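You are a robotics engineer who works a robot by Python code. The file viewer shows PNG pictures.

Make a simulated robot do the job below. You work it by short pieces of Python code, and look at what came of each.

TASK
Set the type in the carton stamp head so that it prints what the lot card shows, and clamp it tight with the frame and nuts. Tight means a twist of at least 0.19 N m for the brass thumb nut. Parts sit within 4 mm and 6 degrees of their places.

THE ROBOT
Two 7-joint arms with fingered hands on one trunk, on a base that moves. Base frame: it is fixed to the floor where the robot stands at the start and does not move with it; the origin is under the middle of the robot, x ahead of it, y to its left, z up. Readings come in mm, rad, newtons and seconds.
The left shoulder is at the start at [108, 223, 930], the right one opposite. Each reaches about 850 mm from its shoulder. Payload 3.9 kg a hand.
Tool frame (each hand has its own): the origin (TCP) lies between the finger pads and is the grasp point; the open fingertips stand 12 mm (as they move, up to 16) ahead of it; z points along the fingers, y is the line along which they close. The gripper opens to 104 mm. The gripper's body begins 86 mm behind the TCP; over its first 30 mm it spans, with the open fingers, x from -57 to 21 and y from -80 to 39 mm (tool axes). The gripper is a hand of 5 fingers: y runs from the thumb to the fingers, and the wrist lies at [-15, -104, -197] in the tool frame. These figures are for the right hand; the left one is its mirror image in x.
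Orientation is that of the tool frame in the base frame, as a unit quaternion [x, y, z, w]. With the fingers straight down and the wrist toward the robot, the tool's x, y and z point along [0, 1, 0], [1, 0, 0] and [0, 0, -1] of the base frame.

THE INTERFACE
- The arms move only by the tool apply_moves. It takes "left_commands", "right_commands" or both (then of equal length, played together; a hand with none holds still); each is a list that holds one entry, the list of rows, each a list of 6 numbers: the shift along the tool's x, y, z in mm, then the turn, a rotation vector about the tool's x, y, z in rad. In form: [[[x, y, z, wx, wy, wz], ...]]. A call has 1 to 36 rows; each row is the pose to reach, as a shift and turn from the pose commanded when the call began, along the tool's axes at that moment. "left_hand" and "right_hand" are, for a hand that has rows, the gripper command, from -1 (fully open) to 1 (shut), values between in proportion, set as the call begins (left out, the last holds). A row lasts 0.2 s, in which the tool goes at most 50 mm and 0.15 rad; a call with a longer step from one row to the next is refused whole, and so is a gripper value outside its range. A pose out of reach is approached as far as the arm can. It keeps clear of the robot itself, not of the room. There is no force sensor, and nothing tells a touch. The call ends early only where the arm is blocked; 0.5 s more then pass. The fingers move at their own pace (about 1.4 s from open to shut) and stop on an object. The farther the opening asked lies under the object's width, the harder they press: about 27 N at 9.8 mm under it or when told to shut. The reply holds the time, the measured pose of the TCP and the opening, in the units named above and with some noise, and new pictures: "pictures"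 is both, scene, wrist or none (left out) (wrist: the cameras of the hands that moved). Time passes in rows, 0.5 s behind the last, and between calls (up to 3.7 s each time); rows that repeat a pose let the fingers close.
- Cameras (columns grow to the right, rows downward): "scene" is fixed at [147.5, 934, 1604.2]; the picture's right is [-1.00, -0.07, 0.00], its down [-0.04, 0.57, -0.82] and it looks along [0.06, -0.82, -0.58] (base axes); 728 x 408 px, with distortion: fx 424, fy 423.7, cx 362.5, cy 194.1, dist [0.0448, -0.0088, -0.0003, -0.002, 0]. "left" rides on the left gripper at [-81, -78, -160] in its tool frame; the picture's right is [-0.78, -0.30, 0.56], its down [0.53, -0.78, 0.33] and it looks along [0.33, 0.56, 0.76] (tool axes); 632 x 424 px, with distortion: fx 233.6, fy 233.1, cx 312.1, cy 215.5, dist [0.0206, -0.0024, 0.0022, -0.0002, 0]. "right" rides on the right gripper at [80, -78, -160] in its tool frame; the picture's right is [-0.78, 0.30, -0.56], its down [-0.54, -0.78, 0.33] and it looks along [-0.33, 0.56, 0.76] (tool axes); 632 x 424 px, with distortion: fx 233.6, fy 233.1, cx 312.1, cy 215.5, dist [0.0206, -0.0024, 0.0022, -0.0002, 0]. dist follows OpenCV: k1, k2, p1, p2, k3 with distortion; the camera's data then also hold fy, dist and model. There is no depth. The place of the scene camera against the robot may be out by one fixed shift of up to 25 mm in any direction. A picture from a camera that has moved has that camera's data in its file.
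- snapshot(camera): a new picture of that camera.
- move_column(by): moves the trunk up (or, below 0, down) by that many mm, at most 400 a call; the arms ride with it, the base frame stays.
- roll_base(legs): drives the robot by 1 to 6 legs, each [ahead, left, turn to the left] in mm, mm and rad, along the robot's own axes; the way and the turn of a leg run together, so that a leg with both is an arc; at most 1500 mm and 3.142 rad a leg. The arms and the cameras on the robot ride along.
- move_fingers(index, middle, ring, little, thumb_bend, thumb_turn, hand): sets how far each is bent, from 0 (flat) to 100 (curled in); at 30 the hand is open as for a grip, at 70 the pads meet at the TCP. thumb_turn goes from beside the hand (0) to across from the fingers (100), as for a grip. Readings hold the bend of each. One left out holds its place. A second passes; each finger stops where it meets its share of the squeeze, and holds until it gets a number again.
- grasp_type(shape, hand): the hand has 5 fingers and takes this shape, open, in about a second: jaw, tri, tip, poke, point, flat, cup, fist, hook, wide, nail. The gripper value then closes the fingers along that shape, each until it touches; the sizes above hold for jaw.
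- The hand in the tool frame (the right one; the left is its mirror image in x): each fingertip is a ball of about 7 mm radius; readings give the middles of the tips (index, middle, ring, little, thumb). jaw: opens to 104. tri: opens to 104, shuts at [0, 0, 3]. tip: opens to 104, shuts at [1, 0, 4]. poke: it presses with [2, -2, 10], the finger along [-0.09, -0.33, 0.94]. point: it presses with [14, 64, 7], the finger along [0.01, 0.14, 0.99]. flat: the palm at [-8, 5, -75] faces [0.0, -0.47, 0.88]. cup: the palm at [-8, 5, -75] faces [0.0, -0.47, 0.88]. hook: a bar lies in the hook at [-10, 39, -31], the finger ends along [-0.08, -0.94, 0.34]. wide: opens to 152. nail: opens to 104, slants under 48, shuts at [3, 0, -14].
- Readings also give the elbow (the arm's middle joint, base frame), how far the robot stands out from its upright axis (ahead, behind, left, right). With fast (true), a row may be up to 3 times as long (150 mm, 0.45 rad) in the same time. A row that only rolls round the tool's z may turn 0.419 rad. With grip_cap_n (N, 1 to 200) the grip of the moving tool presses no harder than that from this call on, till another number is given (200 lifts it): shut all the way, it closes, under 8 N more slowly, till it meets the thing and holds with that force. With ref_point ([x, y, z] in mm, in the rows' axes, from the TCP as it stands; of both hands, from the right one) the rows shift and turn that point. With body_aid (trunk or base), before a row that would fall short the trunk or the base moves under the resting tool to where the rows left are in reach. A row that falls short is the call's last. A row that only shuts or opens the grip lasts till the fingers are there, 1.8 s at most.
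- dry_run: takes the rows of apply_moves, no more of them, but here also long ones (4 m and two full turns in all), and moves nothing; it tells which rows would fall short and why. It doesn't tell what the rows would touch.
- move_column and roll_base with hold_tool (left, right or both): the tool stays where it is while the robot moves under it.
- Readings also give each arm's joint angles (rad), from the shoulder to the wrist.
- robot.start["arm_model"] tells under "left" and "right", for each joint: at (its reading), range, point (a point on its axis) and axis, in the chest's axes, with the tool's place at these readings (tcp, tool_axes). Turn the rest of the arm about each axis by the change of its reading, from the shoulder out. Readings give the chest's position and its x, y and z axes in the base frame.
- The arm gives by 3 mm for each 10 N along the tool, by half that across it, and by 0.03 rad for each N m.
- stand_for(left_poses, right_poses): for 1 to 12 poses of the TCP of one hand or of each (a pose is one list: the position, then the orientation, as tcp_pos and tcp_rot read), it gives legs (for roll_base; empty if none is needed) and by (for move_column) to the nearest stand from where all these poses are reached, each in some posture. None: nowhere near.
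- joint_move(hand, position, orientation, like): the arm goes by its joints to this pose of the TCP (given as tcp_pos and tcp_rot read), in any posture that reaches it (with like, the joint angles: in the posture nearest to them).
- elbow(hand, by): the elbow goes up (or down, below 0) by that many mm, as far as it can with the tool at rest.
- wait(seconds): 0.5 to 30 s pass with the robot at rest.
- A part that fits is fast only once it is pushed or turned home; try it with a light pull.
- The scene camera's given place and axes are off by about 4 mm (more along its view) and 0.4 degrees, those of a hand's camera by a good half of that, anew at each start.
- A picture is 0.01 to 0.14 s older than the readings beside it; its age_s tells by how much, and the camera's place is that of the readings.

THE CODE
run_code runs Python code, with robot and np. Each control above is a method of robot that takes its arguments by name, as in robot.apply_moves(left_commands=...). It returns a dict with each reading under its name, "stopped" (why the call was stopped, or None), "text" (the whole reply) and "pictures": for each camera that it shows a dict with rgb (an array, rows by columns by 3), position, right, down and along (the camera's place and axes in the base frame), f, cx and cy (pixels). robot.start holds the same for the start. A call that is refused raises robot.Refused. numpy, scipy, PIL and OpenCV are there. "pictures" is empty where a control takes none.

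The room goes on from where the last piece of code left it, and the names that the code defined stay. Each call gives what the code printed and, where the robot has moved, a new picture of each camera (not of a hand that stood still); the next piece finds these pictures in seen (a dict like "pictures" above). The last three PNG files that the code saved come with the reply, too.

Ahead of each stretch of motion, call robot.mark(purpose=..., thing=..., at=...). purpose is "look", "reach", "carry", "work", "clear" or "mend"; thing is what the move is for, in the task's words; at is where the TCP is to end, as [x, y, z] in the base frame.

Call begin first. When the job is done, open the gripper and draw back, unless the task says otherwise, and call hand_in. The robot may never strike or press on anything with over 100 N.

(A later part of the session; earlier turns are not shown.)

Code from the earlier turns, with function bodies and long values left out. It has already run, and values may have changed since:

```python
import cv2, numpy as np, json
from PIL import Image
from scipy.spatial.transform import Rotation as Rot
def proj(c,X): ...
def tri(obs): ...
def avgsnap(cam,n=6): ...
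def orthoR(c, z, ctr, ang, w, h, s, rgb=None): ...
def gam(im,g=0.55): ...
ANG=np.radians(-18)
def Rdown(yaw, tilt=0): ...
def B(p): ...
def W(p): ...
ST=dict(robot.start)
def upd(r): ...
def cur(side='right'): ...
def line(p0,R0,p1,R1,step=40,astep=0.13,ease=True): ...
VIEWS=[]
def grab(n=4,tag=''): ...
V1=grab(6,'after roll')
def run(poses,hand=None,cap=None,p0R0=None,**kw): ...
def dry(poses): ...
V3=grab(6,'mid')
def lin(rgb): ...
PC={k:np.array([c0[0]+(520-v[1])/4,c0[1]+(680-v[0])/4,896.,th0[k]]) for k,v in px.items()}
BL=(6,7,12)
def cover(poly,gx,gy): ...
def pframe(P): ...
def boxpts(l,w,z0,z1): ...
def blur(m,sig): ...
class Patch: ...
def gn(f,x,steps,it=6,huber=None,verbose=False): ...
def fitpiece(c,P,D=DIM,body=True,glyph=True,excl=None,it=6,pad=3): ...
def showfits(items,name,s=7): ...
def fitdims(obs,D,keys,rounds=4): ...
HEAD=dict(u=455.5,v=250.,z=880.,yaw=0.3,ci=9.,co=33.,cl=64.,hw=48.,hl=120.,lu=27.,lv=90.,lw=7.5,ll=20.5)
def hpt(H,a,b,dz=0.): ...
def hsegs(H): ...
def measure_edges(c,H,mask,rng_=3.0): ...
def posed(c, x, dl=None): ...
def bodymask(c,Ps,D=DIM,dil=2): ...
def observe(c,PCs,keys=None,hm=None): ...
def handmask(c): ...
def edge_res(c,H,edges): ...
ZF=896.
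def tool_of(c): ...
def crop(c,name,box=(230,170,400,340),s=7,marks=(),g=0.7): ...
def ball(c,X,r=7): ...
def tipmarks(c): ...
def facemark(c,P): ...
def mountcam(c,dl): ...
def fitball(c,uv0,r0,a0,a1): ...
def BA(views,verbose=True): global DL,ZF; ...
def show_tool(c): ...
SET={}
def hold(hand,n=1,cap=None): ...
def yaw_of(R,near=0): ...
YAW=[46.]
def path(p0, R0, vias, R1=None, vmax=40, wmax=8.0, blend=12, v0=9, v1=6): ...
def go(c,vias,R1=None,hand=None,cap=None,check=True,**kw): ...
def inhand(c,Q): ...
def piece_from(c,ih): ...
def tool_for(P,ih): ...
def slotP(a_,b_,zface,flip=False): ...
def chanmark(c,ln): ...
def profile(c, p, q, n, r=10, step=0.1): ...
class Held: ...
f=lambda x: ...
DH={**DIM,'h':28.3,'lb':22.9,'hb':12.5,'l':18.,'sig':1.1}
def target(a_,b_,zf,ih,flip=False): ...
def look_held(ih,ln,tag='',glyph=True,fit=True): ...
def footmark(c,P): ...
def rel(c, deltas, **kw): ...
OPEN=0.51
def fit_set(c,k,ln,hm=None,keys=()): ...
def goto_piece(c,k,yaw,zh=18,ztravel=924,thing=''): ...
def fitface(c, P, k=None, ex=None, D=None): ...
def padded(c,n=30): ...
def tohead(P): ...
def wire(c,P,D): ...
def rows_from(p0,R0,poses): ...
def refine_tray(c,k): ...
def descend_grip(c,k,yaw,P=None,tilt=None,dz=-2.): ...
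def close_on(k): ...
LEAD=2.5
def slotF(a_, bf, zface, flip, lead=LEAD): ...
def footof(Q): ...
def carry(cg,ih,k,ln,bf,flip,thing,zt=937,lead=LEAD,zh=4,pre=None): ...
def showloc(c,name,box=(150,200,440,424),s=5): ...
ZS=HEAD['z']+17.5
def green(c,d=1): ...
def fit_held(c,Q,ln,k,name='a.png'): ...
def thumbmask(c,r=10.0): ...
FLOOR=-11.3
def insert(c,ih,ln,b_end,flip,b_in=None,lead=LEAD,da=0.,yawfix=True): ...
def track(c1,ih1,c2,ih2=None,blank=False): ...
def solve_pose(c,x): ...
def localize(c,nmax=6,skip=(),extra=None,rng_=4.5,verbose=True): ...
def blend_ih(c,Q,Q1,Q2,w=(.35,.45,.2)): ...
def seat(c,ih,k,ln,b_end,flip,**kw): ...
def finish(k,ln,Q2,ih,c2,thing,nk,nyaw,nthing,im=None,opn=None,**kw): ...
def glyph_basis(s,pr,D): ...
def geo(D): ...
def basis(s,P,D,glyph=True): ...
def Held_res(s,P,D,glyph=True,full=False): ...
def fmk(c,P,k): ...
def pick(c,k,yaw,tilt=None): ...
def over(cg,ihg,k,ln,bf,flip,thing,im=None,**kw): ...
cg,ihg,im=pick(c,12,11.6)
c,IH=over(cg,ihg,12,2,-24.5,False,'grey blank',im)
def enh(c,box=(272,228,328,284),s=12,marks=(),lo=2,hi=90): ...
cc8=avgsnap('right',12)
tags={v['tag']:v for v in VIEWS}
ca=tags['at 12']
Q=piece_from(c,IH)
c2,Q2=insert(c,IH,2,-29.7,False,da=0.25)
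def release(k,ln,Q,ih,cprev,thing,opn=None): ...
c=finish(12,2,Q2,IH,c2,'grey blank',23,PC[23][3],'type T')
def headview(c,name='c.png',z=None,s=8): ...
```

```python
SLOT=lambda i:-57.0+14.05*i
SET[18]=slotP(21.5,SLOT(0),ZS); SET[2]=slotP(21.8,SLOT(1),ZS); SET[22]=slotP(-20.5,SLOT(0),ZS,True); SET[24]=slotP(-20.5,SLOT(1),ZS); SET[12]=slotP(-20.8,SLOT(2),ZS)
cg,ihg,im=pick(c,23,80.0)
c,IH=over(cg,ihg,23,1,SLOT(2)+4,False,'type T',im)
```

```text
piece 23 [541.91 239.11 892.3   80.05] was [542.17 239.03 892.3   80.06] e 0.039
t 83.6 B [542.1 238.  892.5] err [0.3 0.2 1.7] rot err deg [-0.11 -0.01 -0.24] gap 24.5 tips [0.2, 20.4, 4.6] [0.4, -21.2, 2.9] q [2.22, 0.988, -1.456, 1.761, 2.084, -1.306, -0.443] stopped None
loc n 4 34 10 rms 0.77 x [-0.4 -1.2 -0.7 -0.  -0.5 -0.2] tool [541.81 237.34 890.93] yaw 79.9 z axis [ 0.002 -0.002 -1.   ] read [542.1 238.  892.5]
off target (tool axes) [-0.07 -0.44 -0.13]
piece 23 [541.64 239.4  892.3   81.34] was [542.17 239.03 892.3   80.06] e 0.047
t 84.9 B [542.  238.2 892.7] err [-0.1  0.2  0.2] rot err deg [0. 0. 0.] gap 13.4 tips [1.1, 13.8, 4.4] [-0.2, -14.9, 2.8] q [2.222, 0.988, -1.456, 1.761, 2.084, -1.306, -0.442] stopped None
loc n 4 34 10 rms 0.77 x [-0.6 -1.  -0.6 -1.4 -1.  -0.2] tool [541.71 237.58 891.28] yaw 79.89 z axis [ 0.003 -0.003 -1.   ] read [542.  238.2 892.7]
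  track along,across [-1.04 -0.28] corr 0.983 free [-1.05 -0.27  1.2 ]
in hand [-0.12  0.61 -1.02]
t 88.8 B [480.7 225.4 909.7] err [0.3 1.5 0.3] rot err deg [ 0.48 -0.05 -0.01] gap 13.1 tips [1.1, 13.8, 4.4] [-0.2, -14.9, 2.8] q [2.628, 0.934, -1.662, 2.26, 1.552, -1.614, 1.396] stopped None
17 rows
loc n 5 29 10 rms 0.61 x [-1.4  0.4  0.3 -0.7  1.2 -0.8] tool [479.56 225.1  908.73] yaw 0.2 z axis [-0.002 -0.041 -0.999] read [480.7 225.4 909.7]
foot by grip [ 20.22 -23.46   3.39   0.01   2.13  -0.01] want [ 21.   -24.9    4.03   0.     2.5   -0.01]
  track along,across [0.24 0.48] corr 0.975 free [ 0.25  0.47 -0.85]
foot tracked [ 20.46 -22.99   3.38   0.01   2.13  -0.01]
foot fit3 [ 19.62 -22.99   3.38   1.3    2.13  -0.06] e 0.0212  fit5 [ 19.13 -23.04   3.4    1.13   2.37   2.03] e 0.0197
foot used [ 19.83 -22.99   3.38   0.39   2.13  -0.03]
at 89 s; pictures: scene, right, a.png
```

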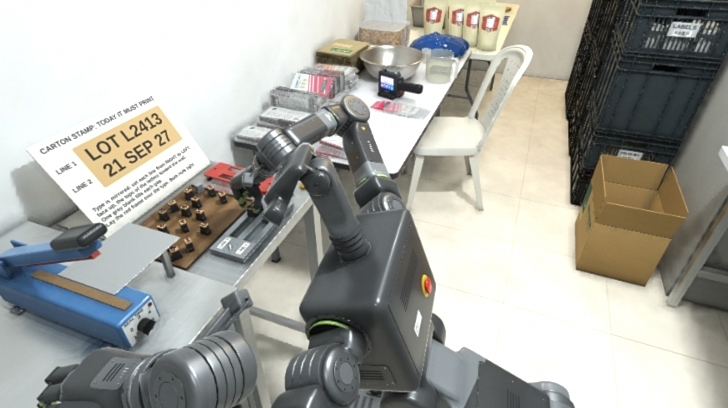

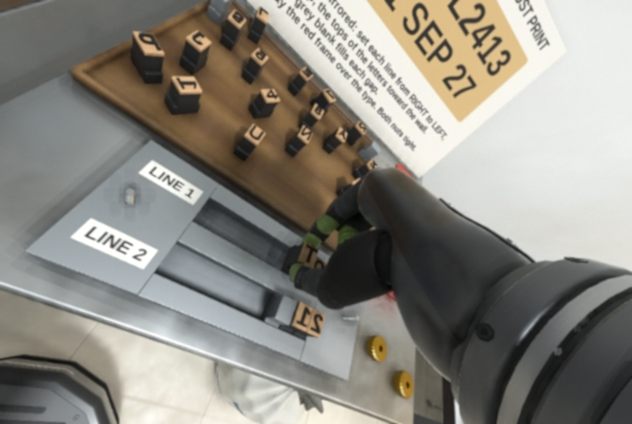

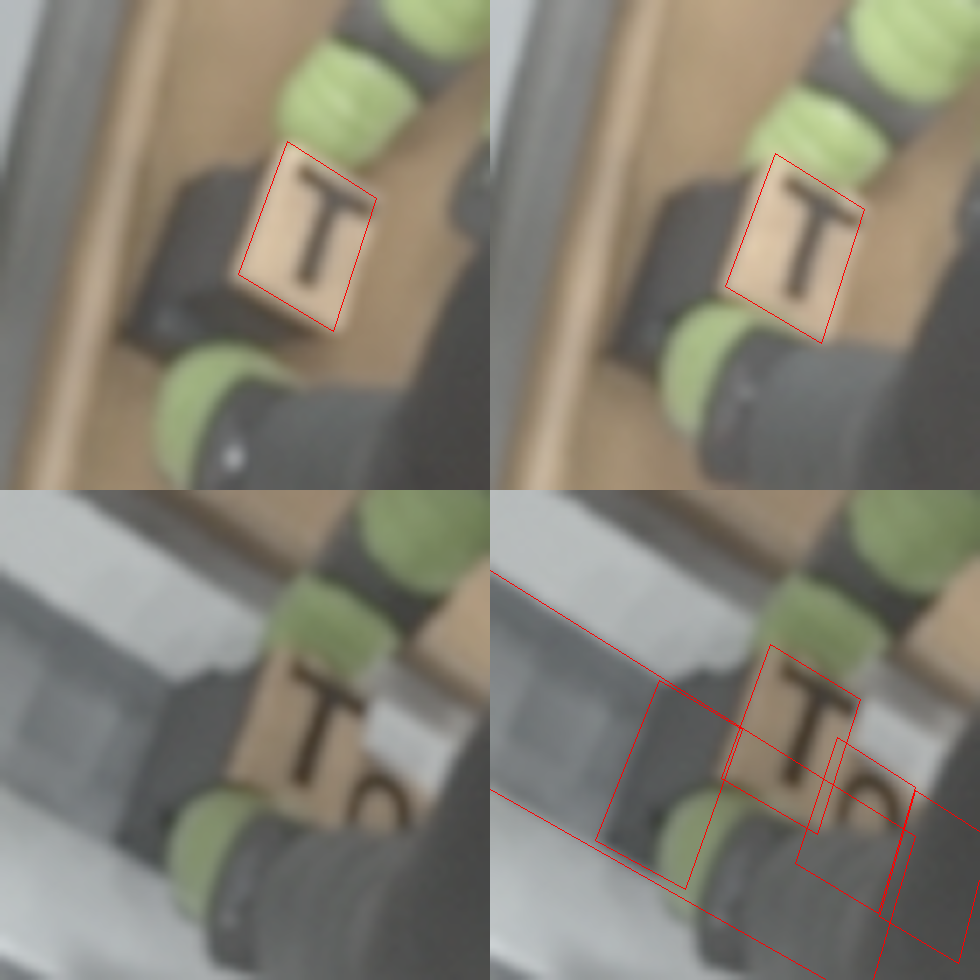

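```python
def descend_grip(c,k,yaw,P=None,tilt=None,dz=-2.):
    P=PC[k] if P is None else P; Rg=Rdown(yaw) if tilt is None else Rdown(yaw)@Rot.from_euler('y',np.radians(tilt)).as_matrix()
    g=W([P[0],P[1],ZF+dz])-Rg@np.array([0,0.8,0])
    if tilt is not None: g=g+W([0,0,-3.3])-Rg@np.array([0,0,3.3])
    d=g-c['tp']; hz=np.array([d[0],d[1],0]); vz=np.array([0,0,d[2]])
    run([(c['tp']+hz+0.25*vz,Rg),(c['tp']+hz+0.7*vz,Rg),(g,Rg)],p0R0=(c['tp'],c['tR'])); YAW[0]=yaw
    c=localize(grab(4,f'at {k}'),skip=(k,),nmax=6); print('off target (tool axes)',(Rg.T@(c['tp']-g)).round(2)); return c
c2,Q2,ok,im=seat(c,IH,23,1,SLOT(2)-1.3,False); print(ok)
if ok: c=finish(23,1,Q2,IH,c2,'type T',8,7.7,'type S',im)
```

```text
t 90.7 B [481.6 217.  893.6] err [ 0.8 -1.  -0.8] rot err deg [-0.07 -0.23 -0.13] gap 13.1 tips [1.1, 13.8, 4.4] [-0.2, -14.9, 2.8] q [2.601, 0.956, -1.677, 2.29, 1.51, -1.611, 1.407] stopped None
loc n 5 29 10 rms 0.70 x [-1.4  0.4  0.7 -0.4 -0.5  0.7] tool [481.15 218.4  894.57] yaw -0.24 z axis [ 0.001 -0.049 -0.999] read [481.6 217.  893.6]
foot by grip [ 21.46 -29.93 -10.78  -0.05   2.61  -0.2 ] want 21.0 -30.2
  track along,across [-0.03 -0.16] corr 0.986 free [-0.02 -0.16 -1.09]
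True
t 92.2 B [481.5 216.9 893.6] err [-0.1 -0.1  0. ] rot err deg [-0.02  0.16 -0.  ] gap 23.7 tips [0.1, 19.7, 4.9] [0.7, -20.6, 2.5] q [2.602, 0.956, -1.677, 2.29, 1.511, -1.611, 1.407] stopped None
loc n 5 29 10 rms 0.64 x [-1.5  0.3  0.7 -0.3 -0.7  0.8] tool [481.09 218.24 894.53] yaw -0.26 z axis [ 0.001 -0.049 -0.999] read [481.5 216.9 893.6]
  track along,across [-0.25  0.28] corr 0.985 free [-0.26  0.28  0.74]
settled: by letter [ 20.75 -28.65]  by face [ 21.5  -28.57] 1.9
t 95.4 B [681.6 394.1 909.5] err [ 1.2 -0.2 -0.8] rot err deg [ 0.09  0.35 -0.  ] gap 23.7 tips [0.1, 19.7, 4.9] [0.7, -20.6, 2.5] q [2.36, 0.319, -1.698, 1.316, 1.433, -1.332, 1.019] stopped None
13 rows
loc n 4 0 0 rms 0.88 x [ 0.8 -0.7  0.1  0.1 -0.6 -1. ] tool [681.01 394.05 909.5 ] yaw 7.54 z axis [-0.005 -0.    -1.   ] read [681.6 394.1 909.5]
piece 8 [681.83 394.77 892.3    7.64] was [681.54 394.42 892.3    7.94] e 0.022
at 95 s; pictures: scene, right, a.png, b.png
```

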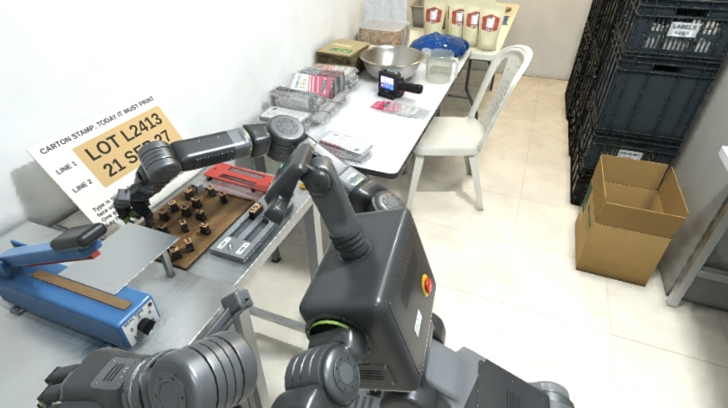

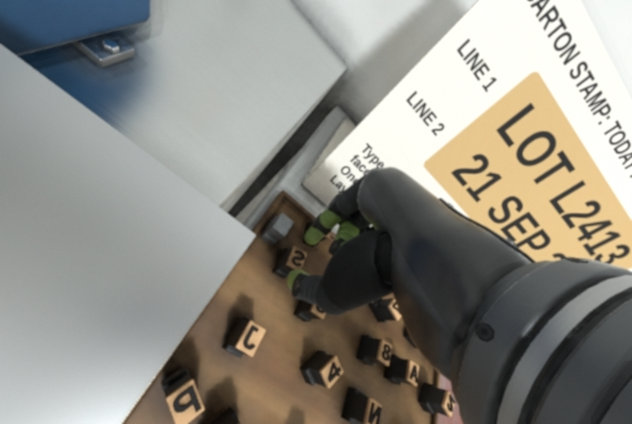

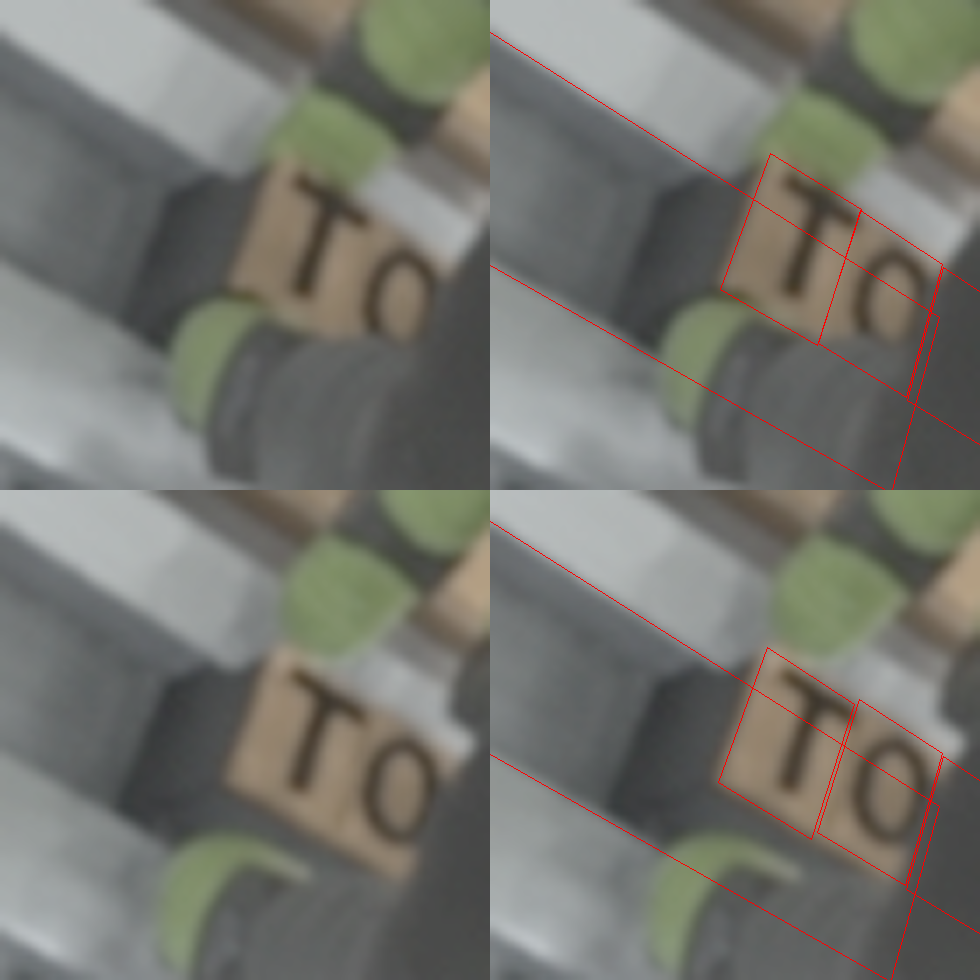

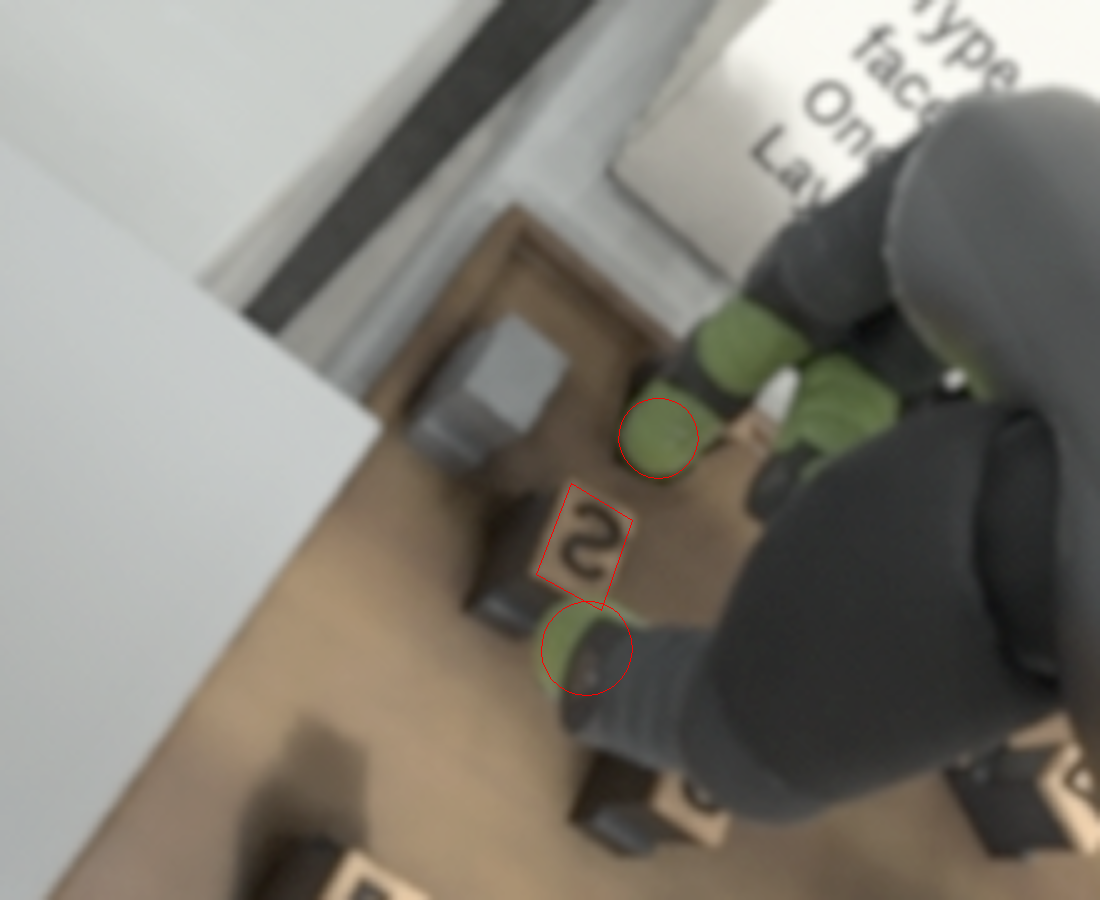

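```python
tags={v['tag']:v for v in VIEWS}
X,e=tri([(c,np.array([256.,235])),(V1,np.array([187.,121])),(V3,np.array([217.,56]))]); print('plate far corner',B(X),e)
X,e=tri([(V1,np.array([92.,179])),(V3,np.array([41.,71]))]); print('plate near corner',B(X),e)
ims=[]
for t in ('at 2','hover 2','hover 22'):
    im=orthoR(tags[t],ZF+1.5,W(PC[8][:3]),ANG+np.radians(7.7),18,22,20)[:,::-1]; ims.append(im)
# the card's S, rectified on the card's plane
v=tags['hover 2']
pA,pB,pC=W([775.,425,864]),W([773.,26,864]),W([918.,425,1095]); ex_=(pB-pA)/np.linalg.norm(pB-pA); ey=pC-pA; ey-=ex_*(ey@ex_); ey/=np.linalg.norm(ey)
A,Bq=np.meshgrid(np.arange(80,360,.25),np.arange(170,90,-.25)); uv=proj(tags['hover 12'],pA+A[...,None]*ex_+Bq[...,None]*ey).astype(np.float32)
card=cv2.remap(tags['hover 12']['rgb'],uv[...,0],uv[...,1],cv2.INTER_CUBIC)
top=np.hstack(ims); Wd=max(top.shape[1],card.shape[1])
Image.fromarray(np.vstack([np.pad(gam(x,.7),((0,0),(0,Wd-x.shape[1]),(0,0))) for x in (top,card)])).save('a.png')
```

```text
plate far corner [631.94  448.781 982.2  ] [array([-1.8,  2.9]), array([ 0.2, -1.5]), array([0.3, 1.2])]
plate near corner [493.877 451.052 981.897] [array([-0.5,  0.5]), array([ 1.2, -0.3])]
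at 95 s; pictures: a.png
```

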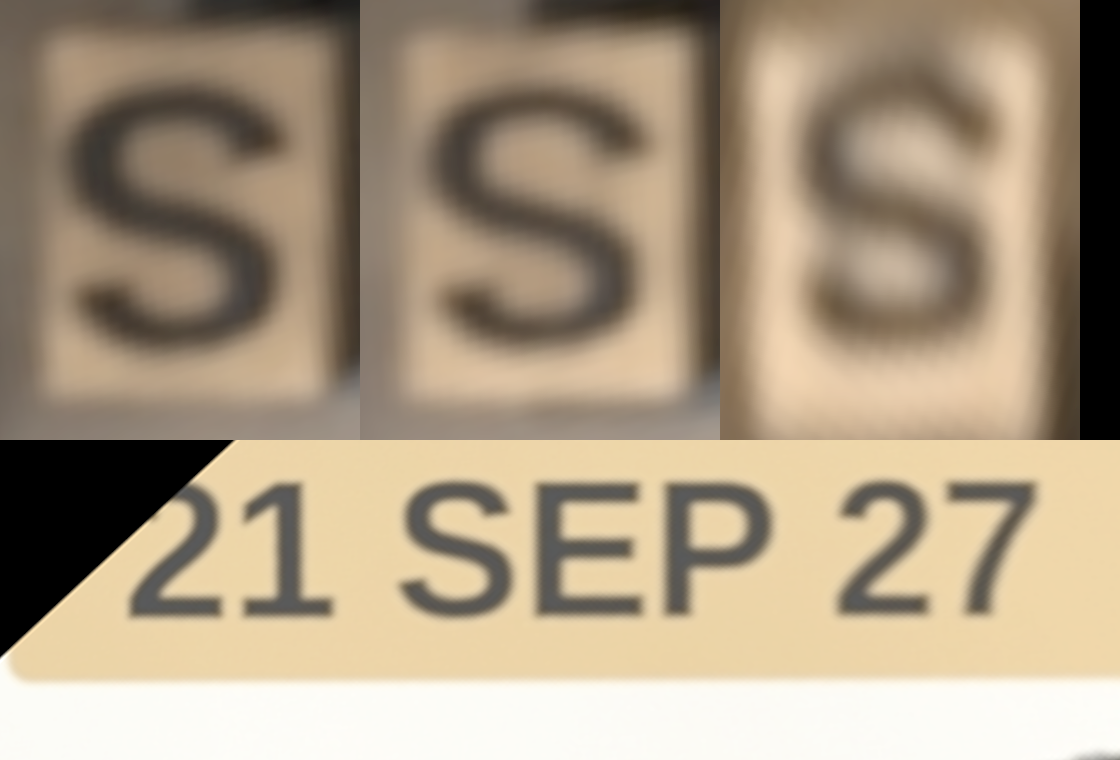

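```python
cg,ihg,im=pick(c,8,7.7)
c,IH=over(cg,ihg,8,2,SLOT(3)+4,True,'type S',im)
```

```text
piece 8 [681.83 394.77 892.3    7.64] was [681.54 394.42 892.3    7.94] e 0.022
t 96.3 B [680.7 394.5 890.9] err [-0.2 -0.   0.1] rot err deg [ 0.19 -0.12  0.32] gap 23.7 tips [0.1, 19.7, 4.9] [0.7, -20.6, 2.5] q [2.332, 0.333, -1.709, 1.356, 1.398, -1.302, 1.047] stopped None
loc n 4 0 0 rms 0.88 x [ 0.1  0.   0.1  0.1  0.1 -1.4] tool [681.6  394.97 890.58] yaw 8.01 z axis [ 0.001  0.003 -1.   ] read [680.7 394.5 890.9]
off target (tool axes) [0.38 0.77 0.22]
piece 8 [681.98 395.08 892.3    7.82] was [681.54 394.42 892.3    7.94] e 0.015
t 97.6 B [680.6 394.5 891.1] err [-0.1  0.1  0.2] rot err deg [-0.   -0.    0.16] gap 14.0 tips [0.9, 12.6, 3.3] [-0.6, -15.6, 3.4] q [2.332, 0.333, -1.707, 1.356, 1.398, -1.304, 1.047] stopped None
loc n 4 0 0 rms 0.91 x [ 0.2 -0.   0.1  0.   0.1 -1.8] tool [681.52 394.98 890.74] yaw 8.01 z axis [ 0.002  0.002 -1.   ] read [680.6 394.5 891.1]
  track along,across [-0.79 -0.4 ] corr 0.975 free [-0.81 -0.38  1.6 ]
in hand [-0.57 -0.51 -1.56]
t 103.9 B [436.7 236.6 909.5] err [-1.7 -0.3  0.7] rot err deg [-0.01 -0.03 -0.19] gap 14.0 tips [0.9, 12.6, 3.3] [-0.6, -15.6, 3.4] q [2.429, 0.648, -1.738, 1.656, 2.59, -1.967, -1.857] stopped None
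28 rows
loc n 0 18 4 rms 0.32 x [ 0.8  0.  -0.1 -0.  -0.8 -0.8] tool [438.26 236.5  908.89] yaw -179.51 z axis [ 0.003 -0.047 -0.999] read [436.7 236.6 909.5]
foot by grip [-21.01 -11.33   4.08  -0.14   2.58  -0.25] want [-21.   -10.85   4.03   0.     2.5   -0.01]
  track along,across [-0.06  0.19] corr 0.928 free [-0.07  0.18  1.12]
foot tracked [-20.95 -11.52   4.09  -0.14   2.58  -0.25]
foot fit3 [-21.14 -11.74   4.09   0.54   2.58  -0.28] e 0.0508  fit5 [-20.74 -11.81   4.1   -0.11   2.64  -1.83] e 0.0483
foot used [-20.99 -11.62   4.09   0.07   2.58  -0.26]
at 104 s; pictures: scene, right, a.png
```

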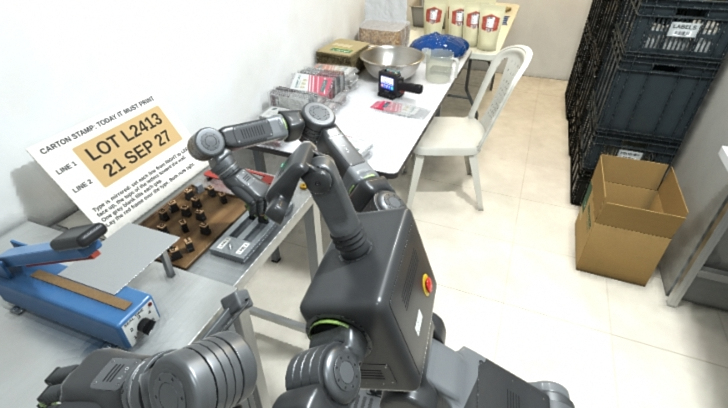

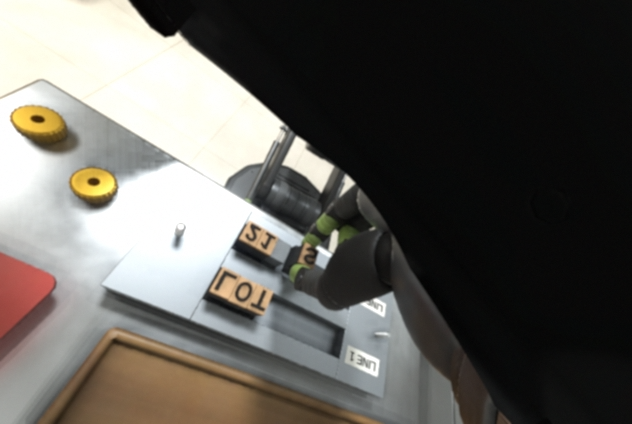

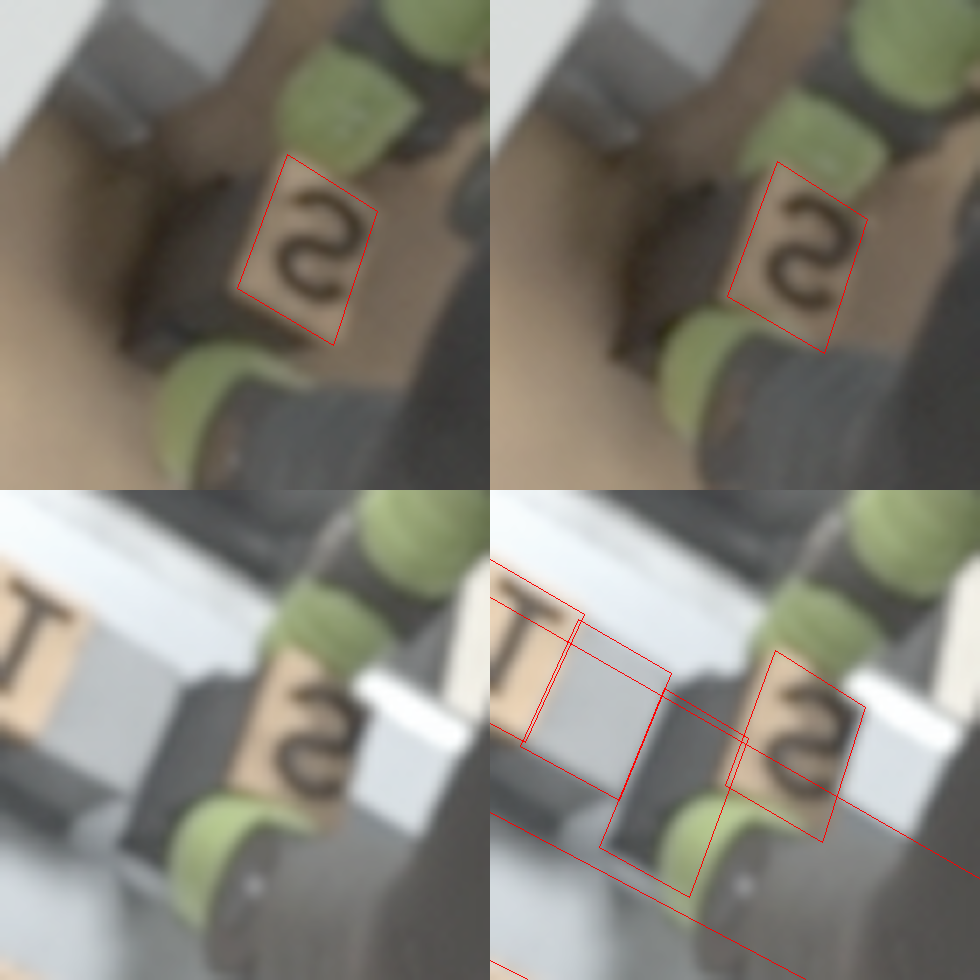

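```python
c2,Q2,ok,im=seat(c,IH,8,2,SLOT(3)-1.3,True); print(ok)
if ok: c=finish(8,2,Q2,IH,c2,'type S',6,81.,'grey blank',im); headview(c)
```

```text
t 105.6 B [436.8 231.4 894.8] err [-1.6 -0.5  1. ] rot err deg [0.07 0.48 0.07] gap 12.8 tips [-0.7, 14.1, 4.8] [-0.5, -15.3, 2.1] q [2.396, 0.67, -1.737, 1.682, 2.567, -1.953, -1.866] stopped None
loc n 0 18 4 rms 0.39 x [ 1.1  0.8  0.4  0.8 -0.9  0.4] tool [438.16 231.71 894.71] yaw -179.48 z axis [-0.009 -0.043 -0.999] read [436.8 231.4 894.8]
foot by grip [-21.42 -16.3  -10.1    0.11   2.35   0.37] want -21.0 -16.149999999999995
  track along,across [1.36 0.23] corr 0.962 free [1.36 0.18 2.13]
True
t 107.2 B [437.1 233.1 894.4] err [ 0.3  1.7 -0.4] rot err deg [ 0.07  0.09 -0.  ] gap 28.2 tips [0.1, 21.0, 4.3] [0.2, -21.0, 3.0] q [2.396, 0.668, -1.737, 1.681, 2.567, -1.953, -1.864] stopped None
loc n 0 17 5 rms 0.78 x [ 0.8  0.6 -0.3 -0.1 -0.1 -1. ] tool [437.88 232.06 894.92] yaw -179.5 z axis [-0.011 -0.043 -0.999] read [437.1 233.1 894.4]
  track along,across [-1.1  -0.42] corr 0.910 free [-1.11 -0.35 -2.58]
settled: by letter [-19.9  -14.87]  by face [-18.98 -16.64] 0.9
t 111.2 B [702.5 165.  912. ] err [-0.9  0.1  1.7] rot err deg [-0.34 -0.03 -0.18] gap 28.2 tips [0.6, 19.7, 4.1] [0.2, -21.0, 3.0] q [2.351, 0.618, -1.897, 0.759, 2.445, -1.51, -1.133] stopped None
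18 rows
loc n 6 11 1 rms 0.90 x [ 0.7 -1.3 -0.9  1.5 -1.  -2.9] tool [703.45 162.31 911.51] yaw 80.88 z axis [ 0.002 -0.005 -1.   ] read [702.5 165.  912. ]
piece 6 [703.51 166.14 892.3   81.74] was [703.6  166.   892.3   81.52] e 0.050
at 111 s; pictures: scene, right, a.png, b.png, c.png
```

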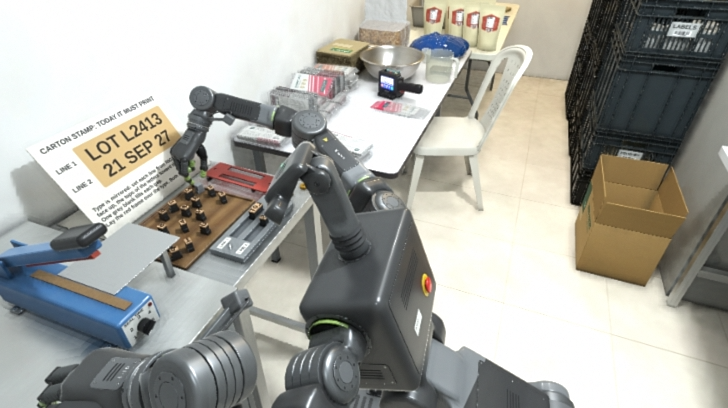

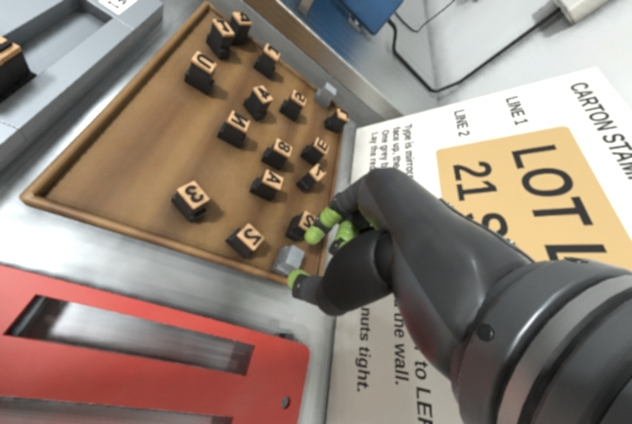

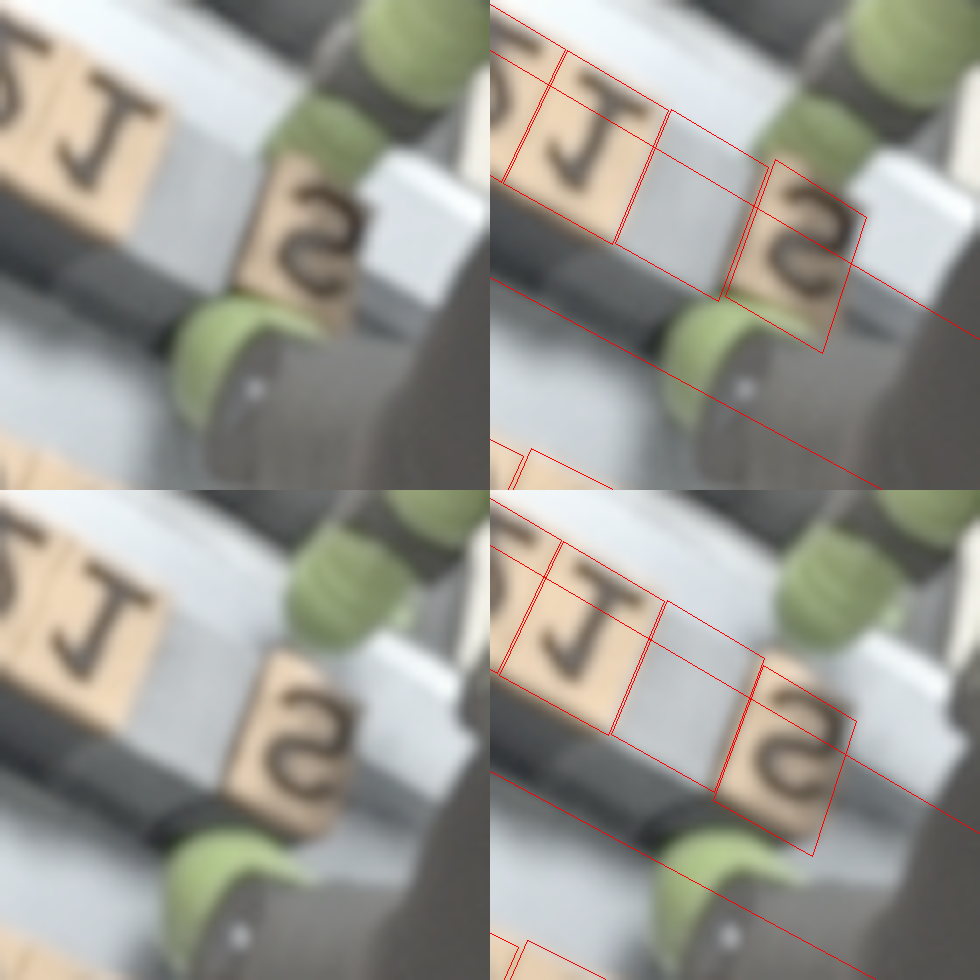

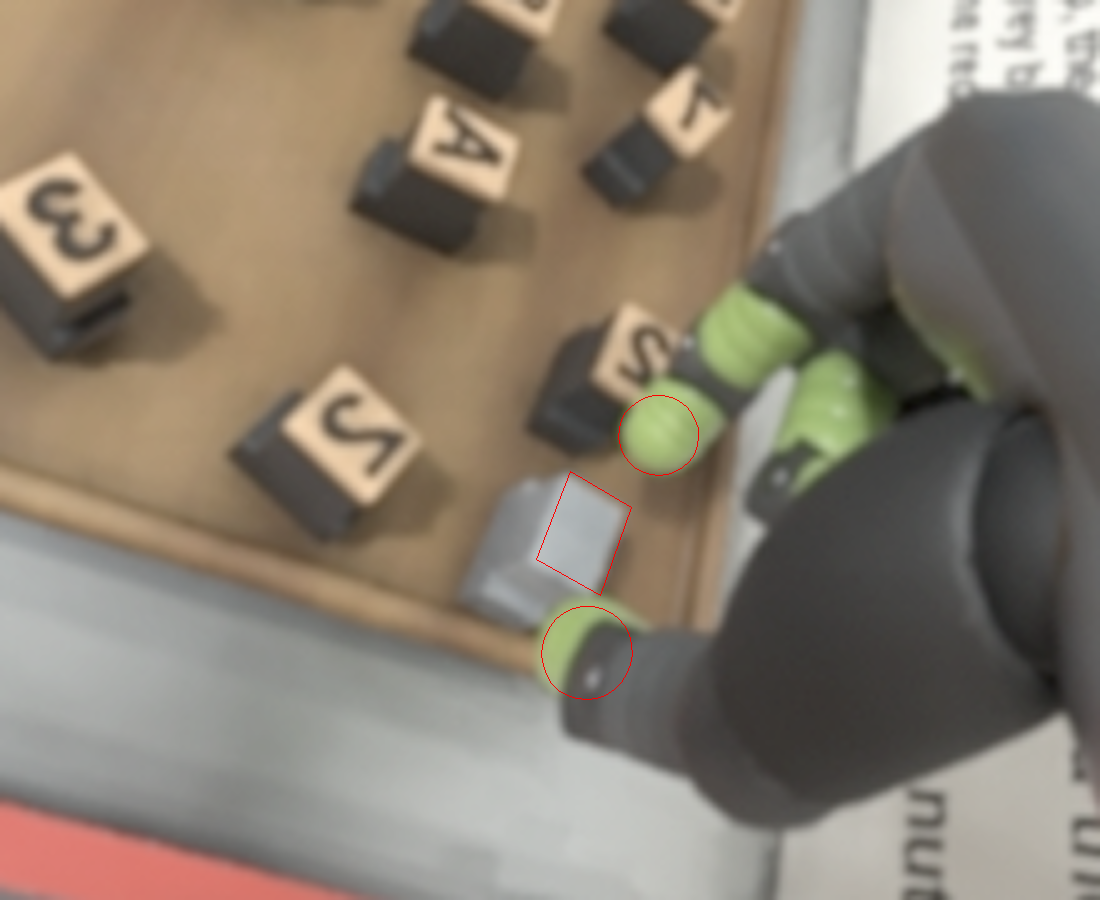

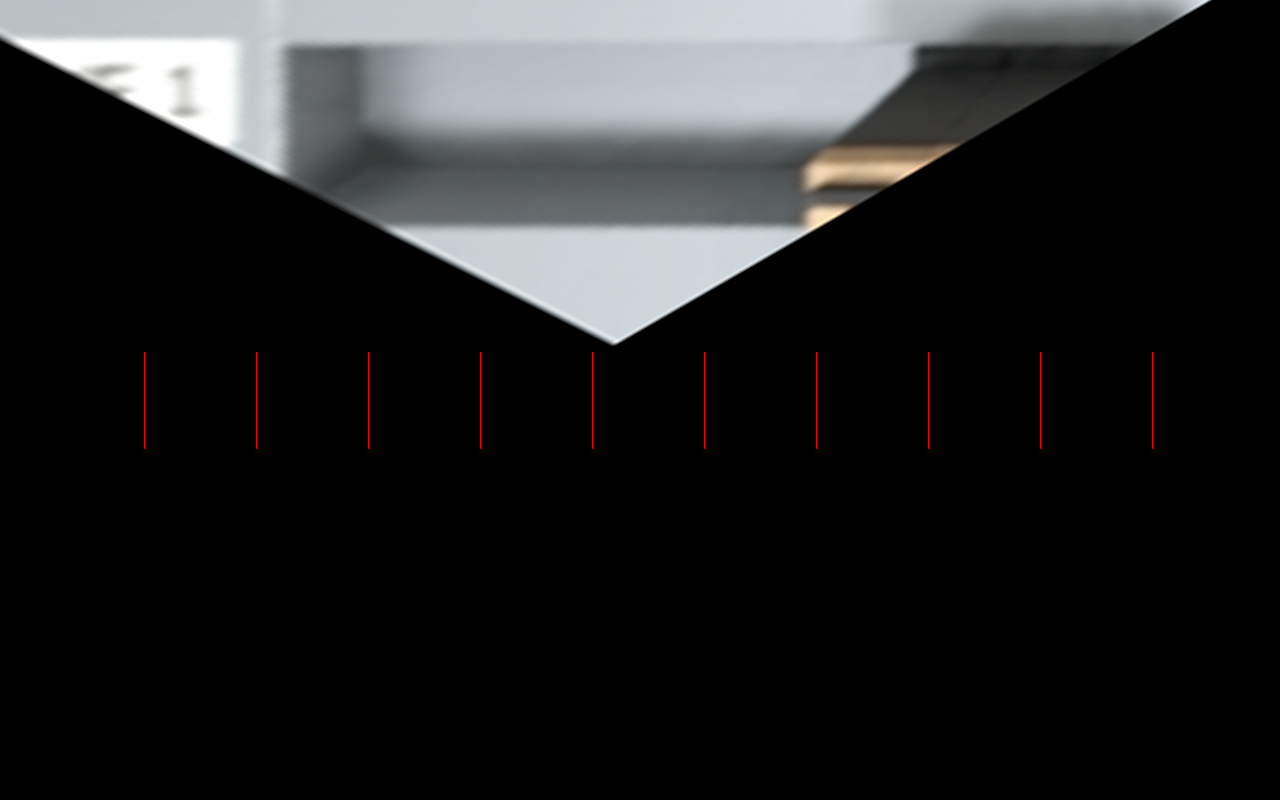

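```python
SET[8]=slotP(-20.5,SLOT(3),ZS,True)
def descend_grip(c,k,yaw,P=None,tilt=None,dz=-2.,pitch=0.,hand=None):
    P=PC[k] if P is None else P; Rg=Rdown(yaw)@Rot.from_euler('y',np.radians(tilt or 0)).as_matrix()@Rot.from_euler('x',np.radians(pitch)).as_matrix()
    g=W([P[0],P[1],ZF+dz-3.4])-Rg@np.array([0,0.7,3.4])
    d=g-c['tp']; hz=np.array([d[0],d[1],0]); vz=np.array([0,0,d[2]])
    ps=[(c['tp']+hz+0.25*vz,Rg),(c['tp']+hz+0.7*vz,Rg),(g,Rg)]
    if hand is not None: ps=[(c['tp']+hz+0.1*vz,Rg)]+ps
    run(ps,p0R0=(c['tp'],c['tR']),hand=hand); YAW[0]=yaw
    c=localize(grab(4,f'at {k}'),skip=(k,),nmax=6); print('off target (tool axes)',(Rg.T@(c['tp']-g)).round(2)); return c
def pick(c,k,yaw,tilt=None,pitch=0.,hand=None,dz=None):
    Q=refine_tray(c,k); P=PC[k].copy(); P[:2]=(P[:2]+Q[:2])/2; P[3]=yaw
    ca=descend_grip(c,k,yaw,P,tilt,dz=dz or (-3.3 if k in BL else -1.5),pitch=pitch,hand=hand); Qa=refine_tray(ca,k)
    Pa=P.copy(); Pa[:2]=(P[:2]+Qa[:2])/2
    if np.hypot(*(Qa[:2]-Q[:2]))>1.5: print('WARNING piece moved?')
    cg=close_on(k)
    if k in BL:
        Qg=refine_tray(cg,k); Pg=Pa.copy(); Pg[:2]+=Qg[:2]-Qa[:2]; ihg=inhand(cg,Pg)
    else: ihg,_=track(ca,inhand(ca,Pa),cg,inhand(cg,Pa))
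    print('in hand',ihg[0].round(2))
    im=np.hstack([crop(x,None,box=(265,220,335,290),s=7,g=.55,marks=[fmk(x,q,k)]) for x,q in ((ca,Pa),(cg,piece_from(cg,ihg)))])
    T=np.array(ST['right_fingertips'])
    if not 24<T[0,1]-T[4,1]<33: Image.fromarray(im).save('a.png'); raise RuntimeError('grip width')
    return cg,ihg,im
cg,ihg,im=pick(c,6,81.6,pitch=-5,hand=0.575,dz=-3.0)
print('neighbour'); refine_tray(c,5); refine_tray(cg,5)
c,IH=over(cg,ihg,6,1,SLOT(3)+4,False,'grey blank',im)
Q=piece_from(c,IH); tags={v['tag']:v for v in VIEWS}
Image.fromarray(np.vstack([np.hstack([enh(tags['at 6'],s=10),enh(cg,s=10)]),np.hstack([enh(c,lo=15,hi=80,s=10),enh(c,lo=15,hi=80,s=10,marks=[fmk(c,Q,6)]+wire(c,Q,DH)[1:])])])).save('a.png')
```

```text
piece 6 [703.51 166.14 892.3   81.74] was [703.6  166.   892.3   81.52] e 0.050
t 112.4 B [703.2 167.4 890. ] err [-0.2  2.3  0.8] rot err deg [ 0.18 -0.1   0.02] gap 19.5 tips [-0.1, 17.7, 3.7] [0.1, -19.0, 2.7] q [2.297, 0.696, -1.819, 0.848, 2.457, -1.44, -1.147] stopped None
loc n 6 8 1 rms 1.01 x [ 0.3 -1.3 -0.8  2.5  0.1 -2. ] tool [703.35 165.63 888.42] yaw 81.47 z axis [ 0.017  0.091 -0.996] read [703.2 167.4 890. ]
off target (tool axes) [0.14 0.46 0.85]
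piece 6 [703.36 166.16 892.3   80.9 ] was [703.6  166.   892.3   81.52] e 0.031
t 113.6 B [703.3 167.3 889.7] err [ 0.1 -0.1 -0.3] rot err deg [0. 0. 0.] gap 12.4 tips [0.7, 11.8, 4.0] [0.2, -15.0, 2.3] q [2.295, 0.696, -1.817, 0.846, 2.457, -1.442, -1.148] stopped None
loc n 6 8 1 rms 1.01 x [ 0.3 -1.3 -0.9  2.5 -0.1 -2.2] tool [703.42 165.51 888.05] yaw 81.48 z axis [ 0.017  0.091 -0.996] read [703.3 167.3 889.7]
piece 6 [703.54 165.92 892.3   82.72] was [703.6  166.   892.3   81.52] e 0.021
in hand [-0.18  0.79 -4.19]
neighbour
piece 5 [707.14 203.59 892.3   81.95] was [707.22 203.61 892.3   82.32] e 0.030
piece 5 [706.89 205.58 892.3   80.95] was [707.22 203.61 892.3   82.32] e 0.053
t 117.4 B [480.9 239.  907.6] err [0.4 1.2 1.5] rot err deg [-0.04  0.08  0.27] gap 11.6 tips [-0.2, 13.1, 3.8] [0.2, -15.0, 2.3] q [2.646, 0.892, -1.677, 2.323, 1.473, -1.6, 1.489] stopped None
17 rows
loc n 5 29 10 rms 0.62 x [ 0.9  0.7 -0.  -0.5  0.4  0.7] tool [479.05 239.58 906.98] yaw 0.69 z axis [ 0.091 -0.048 -0.995] read [480.9 239.  907.6]
foot by grip [19.5  -9.11  4.88  0.26  2.61  0.12] want [ 21.   -10.85   4.03   0.     2.5   -0.01]
  track along,across [ 0.39 -1.76] corr 0.455 free [  0.61  -1.96 -15.8 ]
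foot tracked [19.5  -9.11  4.88  0.26  2.61  0.12]
foot fit3 [20.04 -9.38  4.88  0.91  2.61  0.1 ] e 0.0363  fit5 [19.51 -8.52  4.9   0.31 -2.11  2.76] e 0.0347
foot used [19.75 -9.24  4.88  0.46  2.61  0.12]
at 117 s; pictures: scene, right, a.png
```

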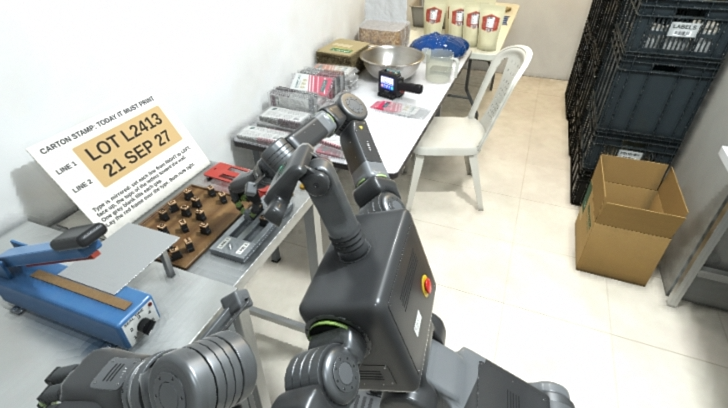

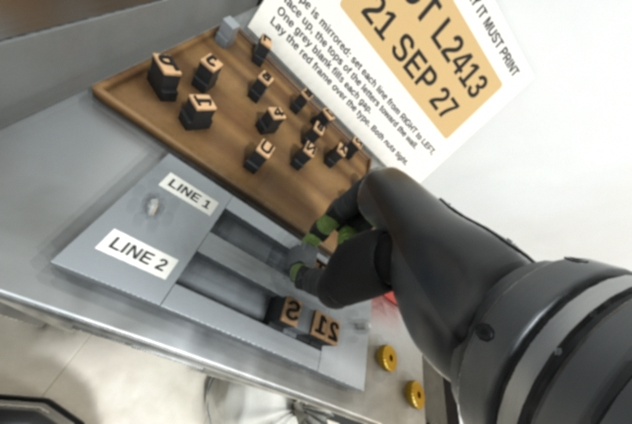

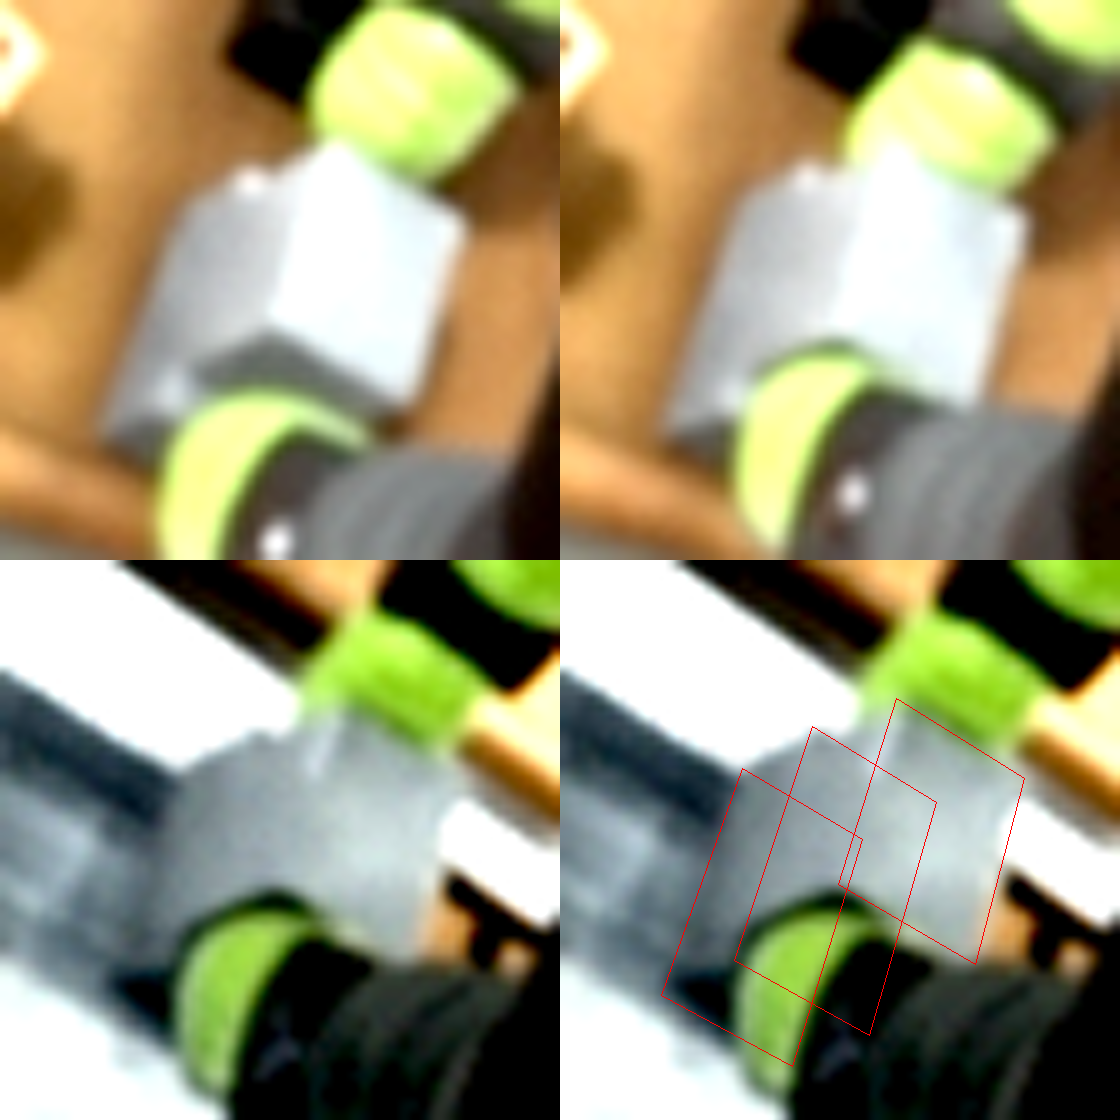

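```python
def insert(c,ih,ln,b_end,flip,b_in=None,lead=LEAD,da=0.,yawfix=True,zend=0.3):
    Q=piece_from(c,ih); F=footof(Q); a_=(21 if ln==1 else -21)+da; b_in=F[1] if b_in is None else b_in
    def T(bf,dz):
        P=slotF(a_,bf,HEAD['z']+DH['h']+dz,flip,lead)
        if not yawfix: P[3]=Q[3]
        return tool_for(P,ih)
    ps=[T(b_in,max(1.5,F[2]-2)),T(b_in,-1.),T(b_in,-6),T(b_in,FLOOR+1.3),T((b_in+b_end)/2,FLOOR+1.3),T(b_end,FLOOR+1.3),T(b_end,FLOOR+zend)]
    if zend>=1.2: ps=ps[:-1]
    if abs(b_in-b_end)<1.5: ps=ps[:4]+ps[-1:]
    run(ps,p0R0=(c['tp'],c['tR'])); YAW[0]=yaw_of(ps[-1][1],YAW[0])
    c2,Q2=look_held(ih,ln,'seat'); print('foot by grip',footof(Q2).round(2),'want',a_,b_end); return c2,Q2
c2,Q2=insert(c,IH,1,SLOT(3)-1.3,False,zend=1.2)
Image.fromarray(np.hstack([enh(c2,lo=10,hi=85),enh(c2,lo=10,hi=85,marks=[fmk(c2,Q2,6),chanmark(c2,1),fmk(c2,SET[23],23)])])).save('a.png')
```

```text
t 119.0 B [480.4 232.1 893.5] err [ 0.1 -0.5  1.4] rot err deg [-0.04  0.23 -0.12] gap 11.4 tips [-0.2, 13.1, 3.8] [1.3, -14.3, 3.5] q [2.616, 0.92, -1.693, 2.351, 1.433, -1.593, 1.501] stopped None
loc n 5 28 10 rms 0.68 x [-0.3  1.2  0.5  0.4 -0.3 -0.1] tool [479.88 233.14 893.02] yaw 0.24 z axis [ 0.089 -0.049 -0.995] read [480.4 232.1 893.5]
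foot by grip [ 20.52 -15.7   -9.08   0.     2.64   0.19] want 21.0 -16.149999999999995
at 119 s; pictures: scene, right, a.png
```

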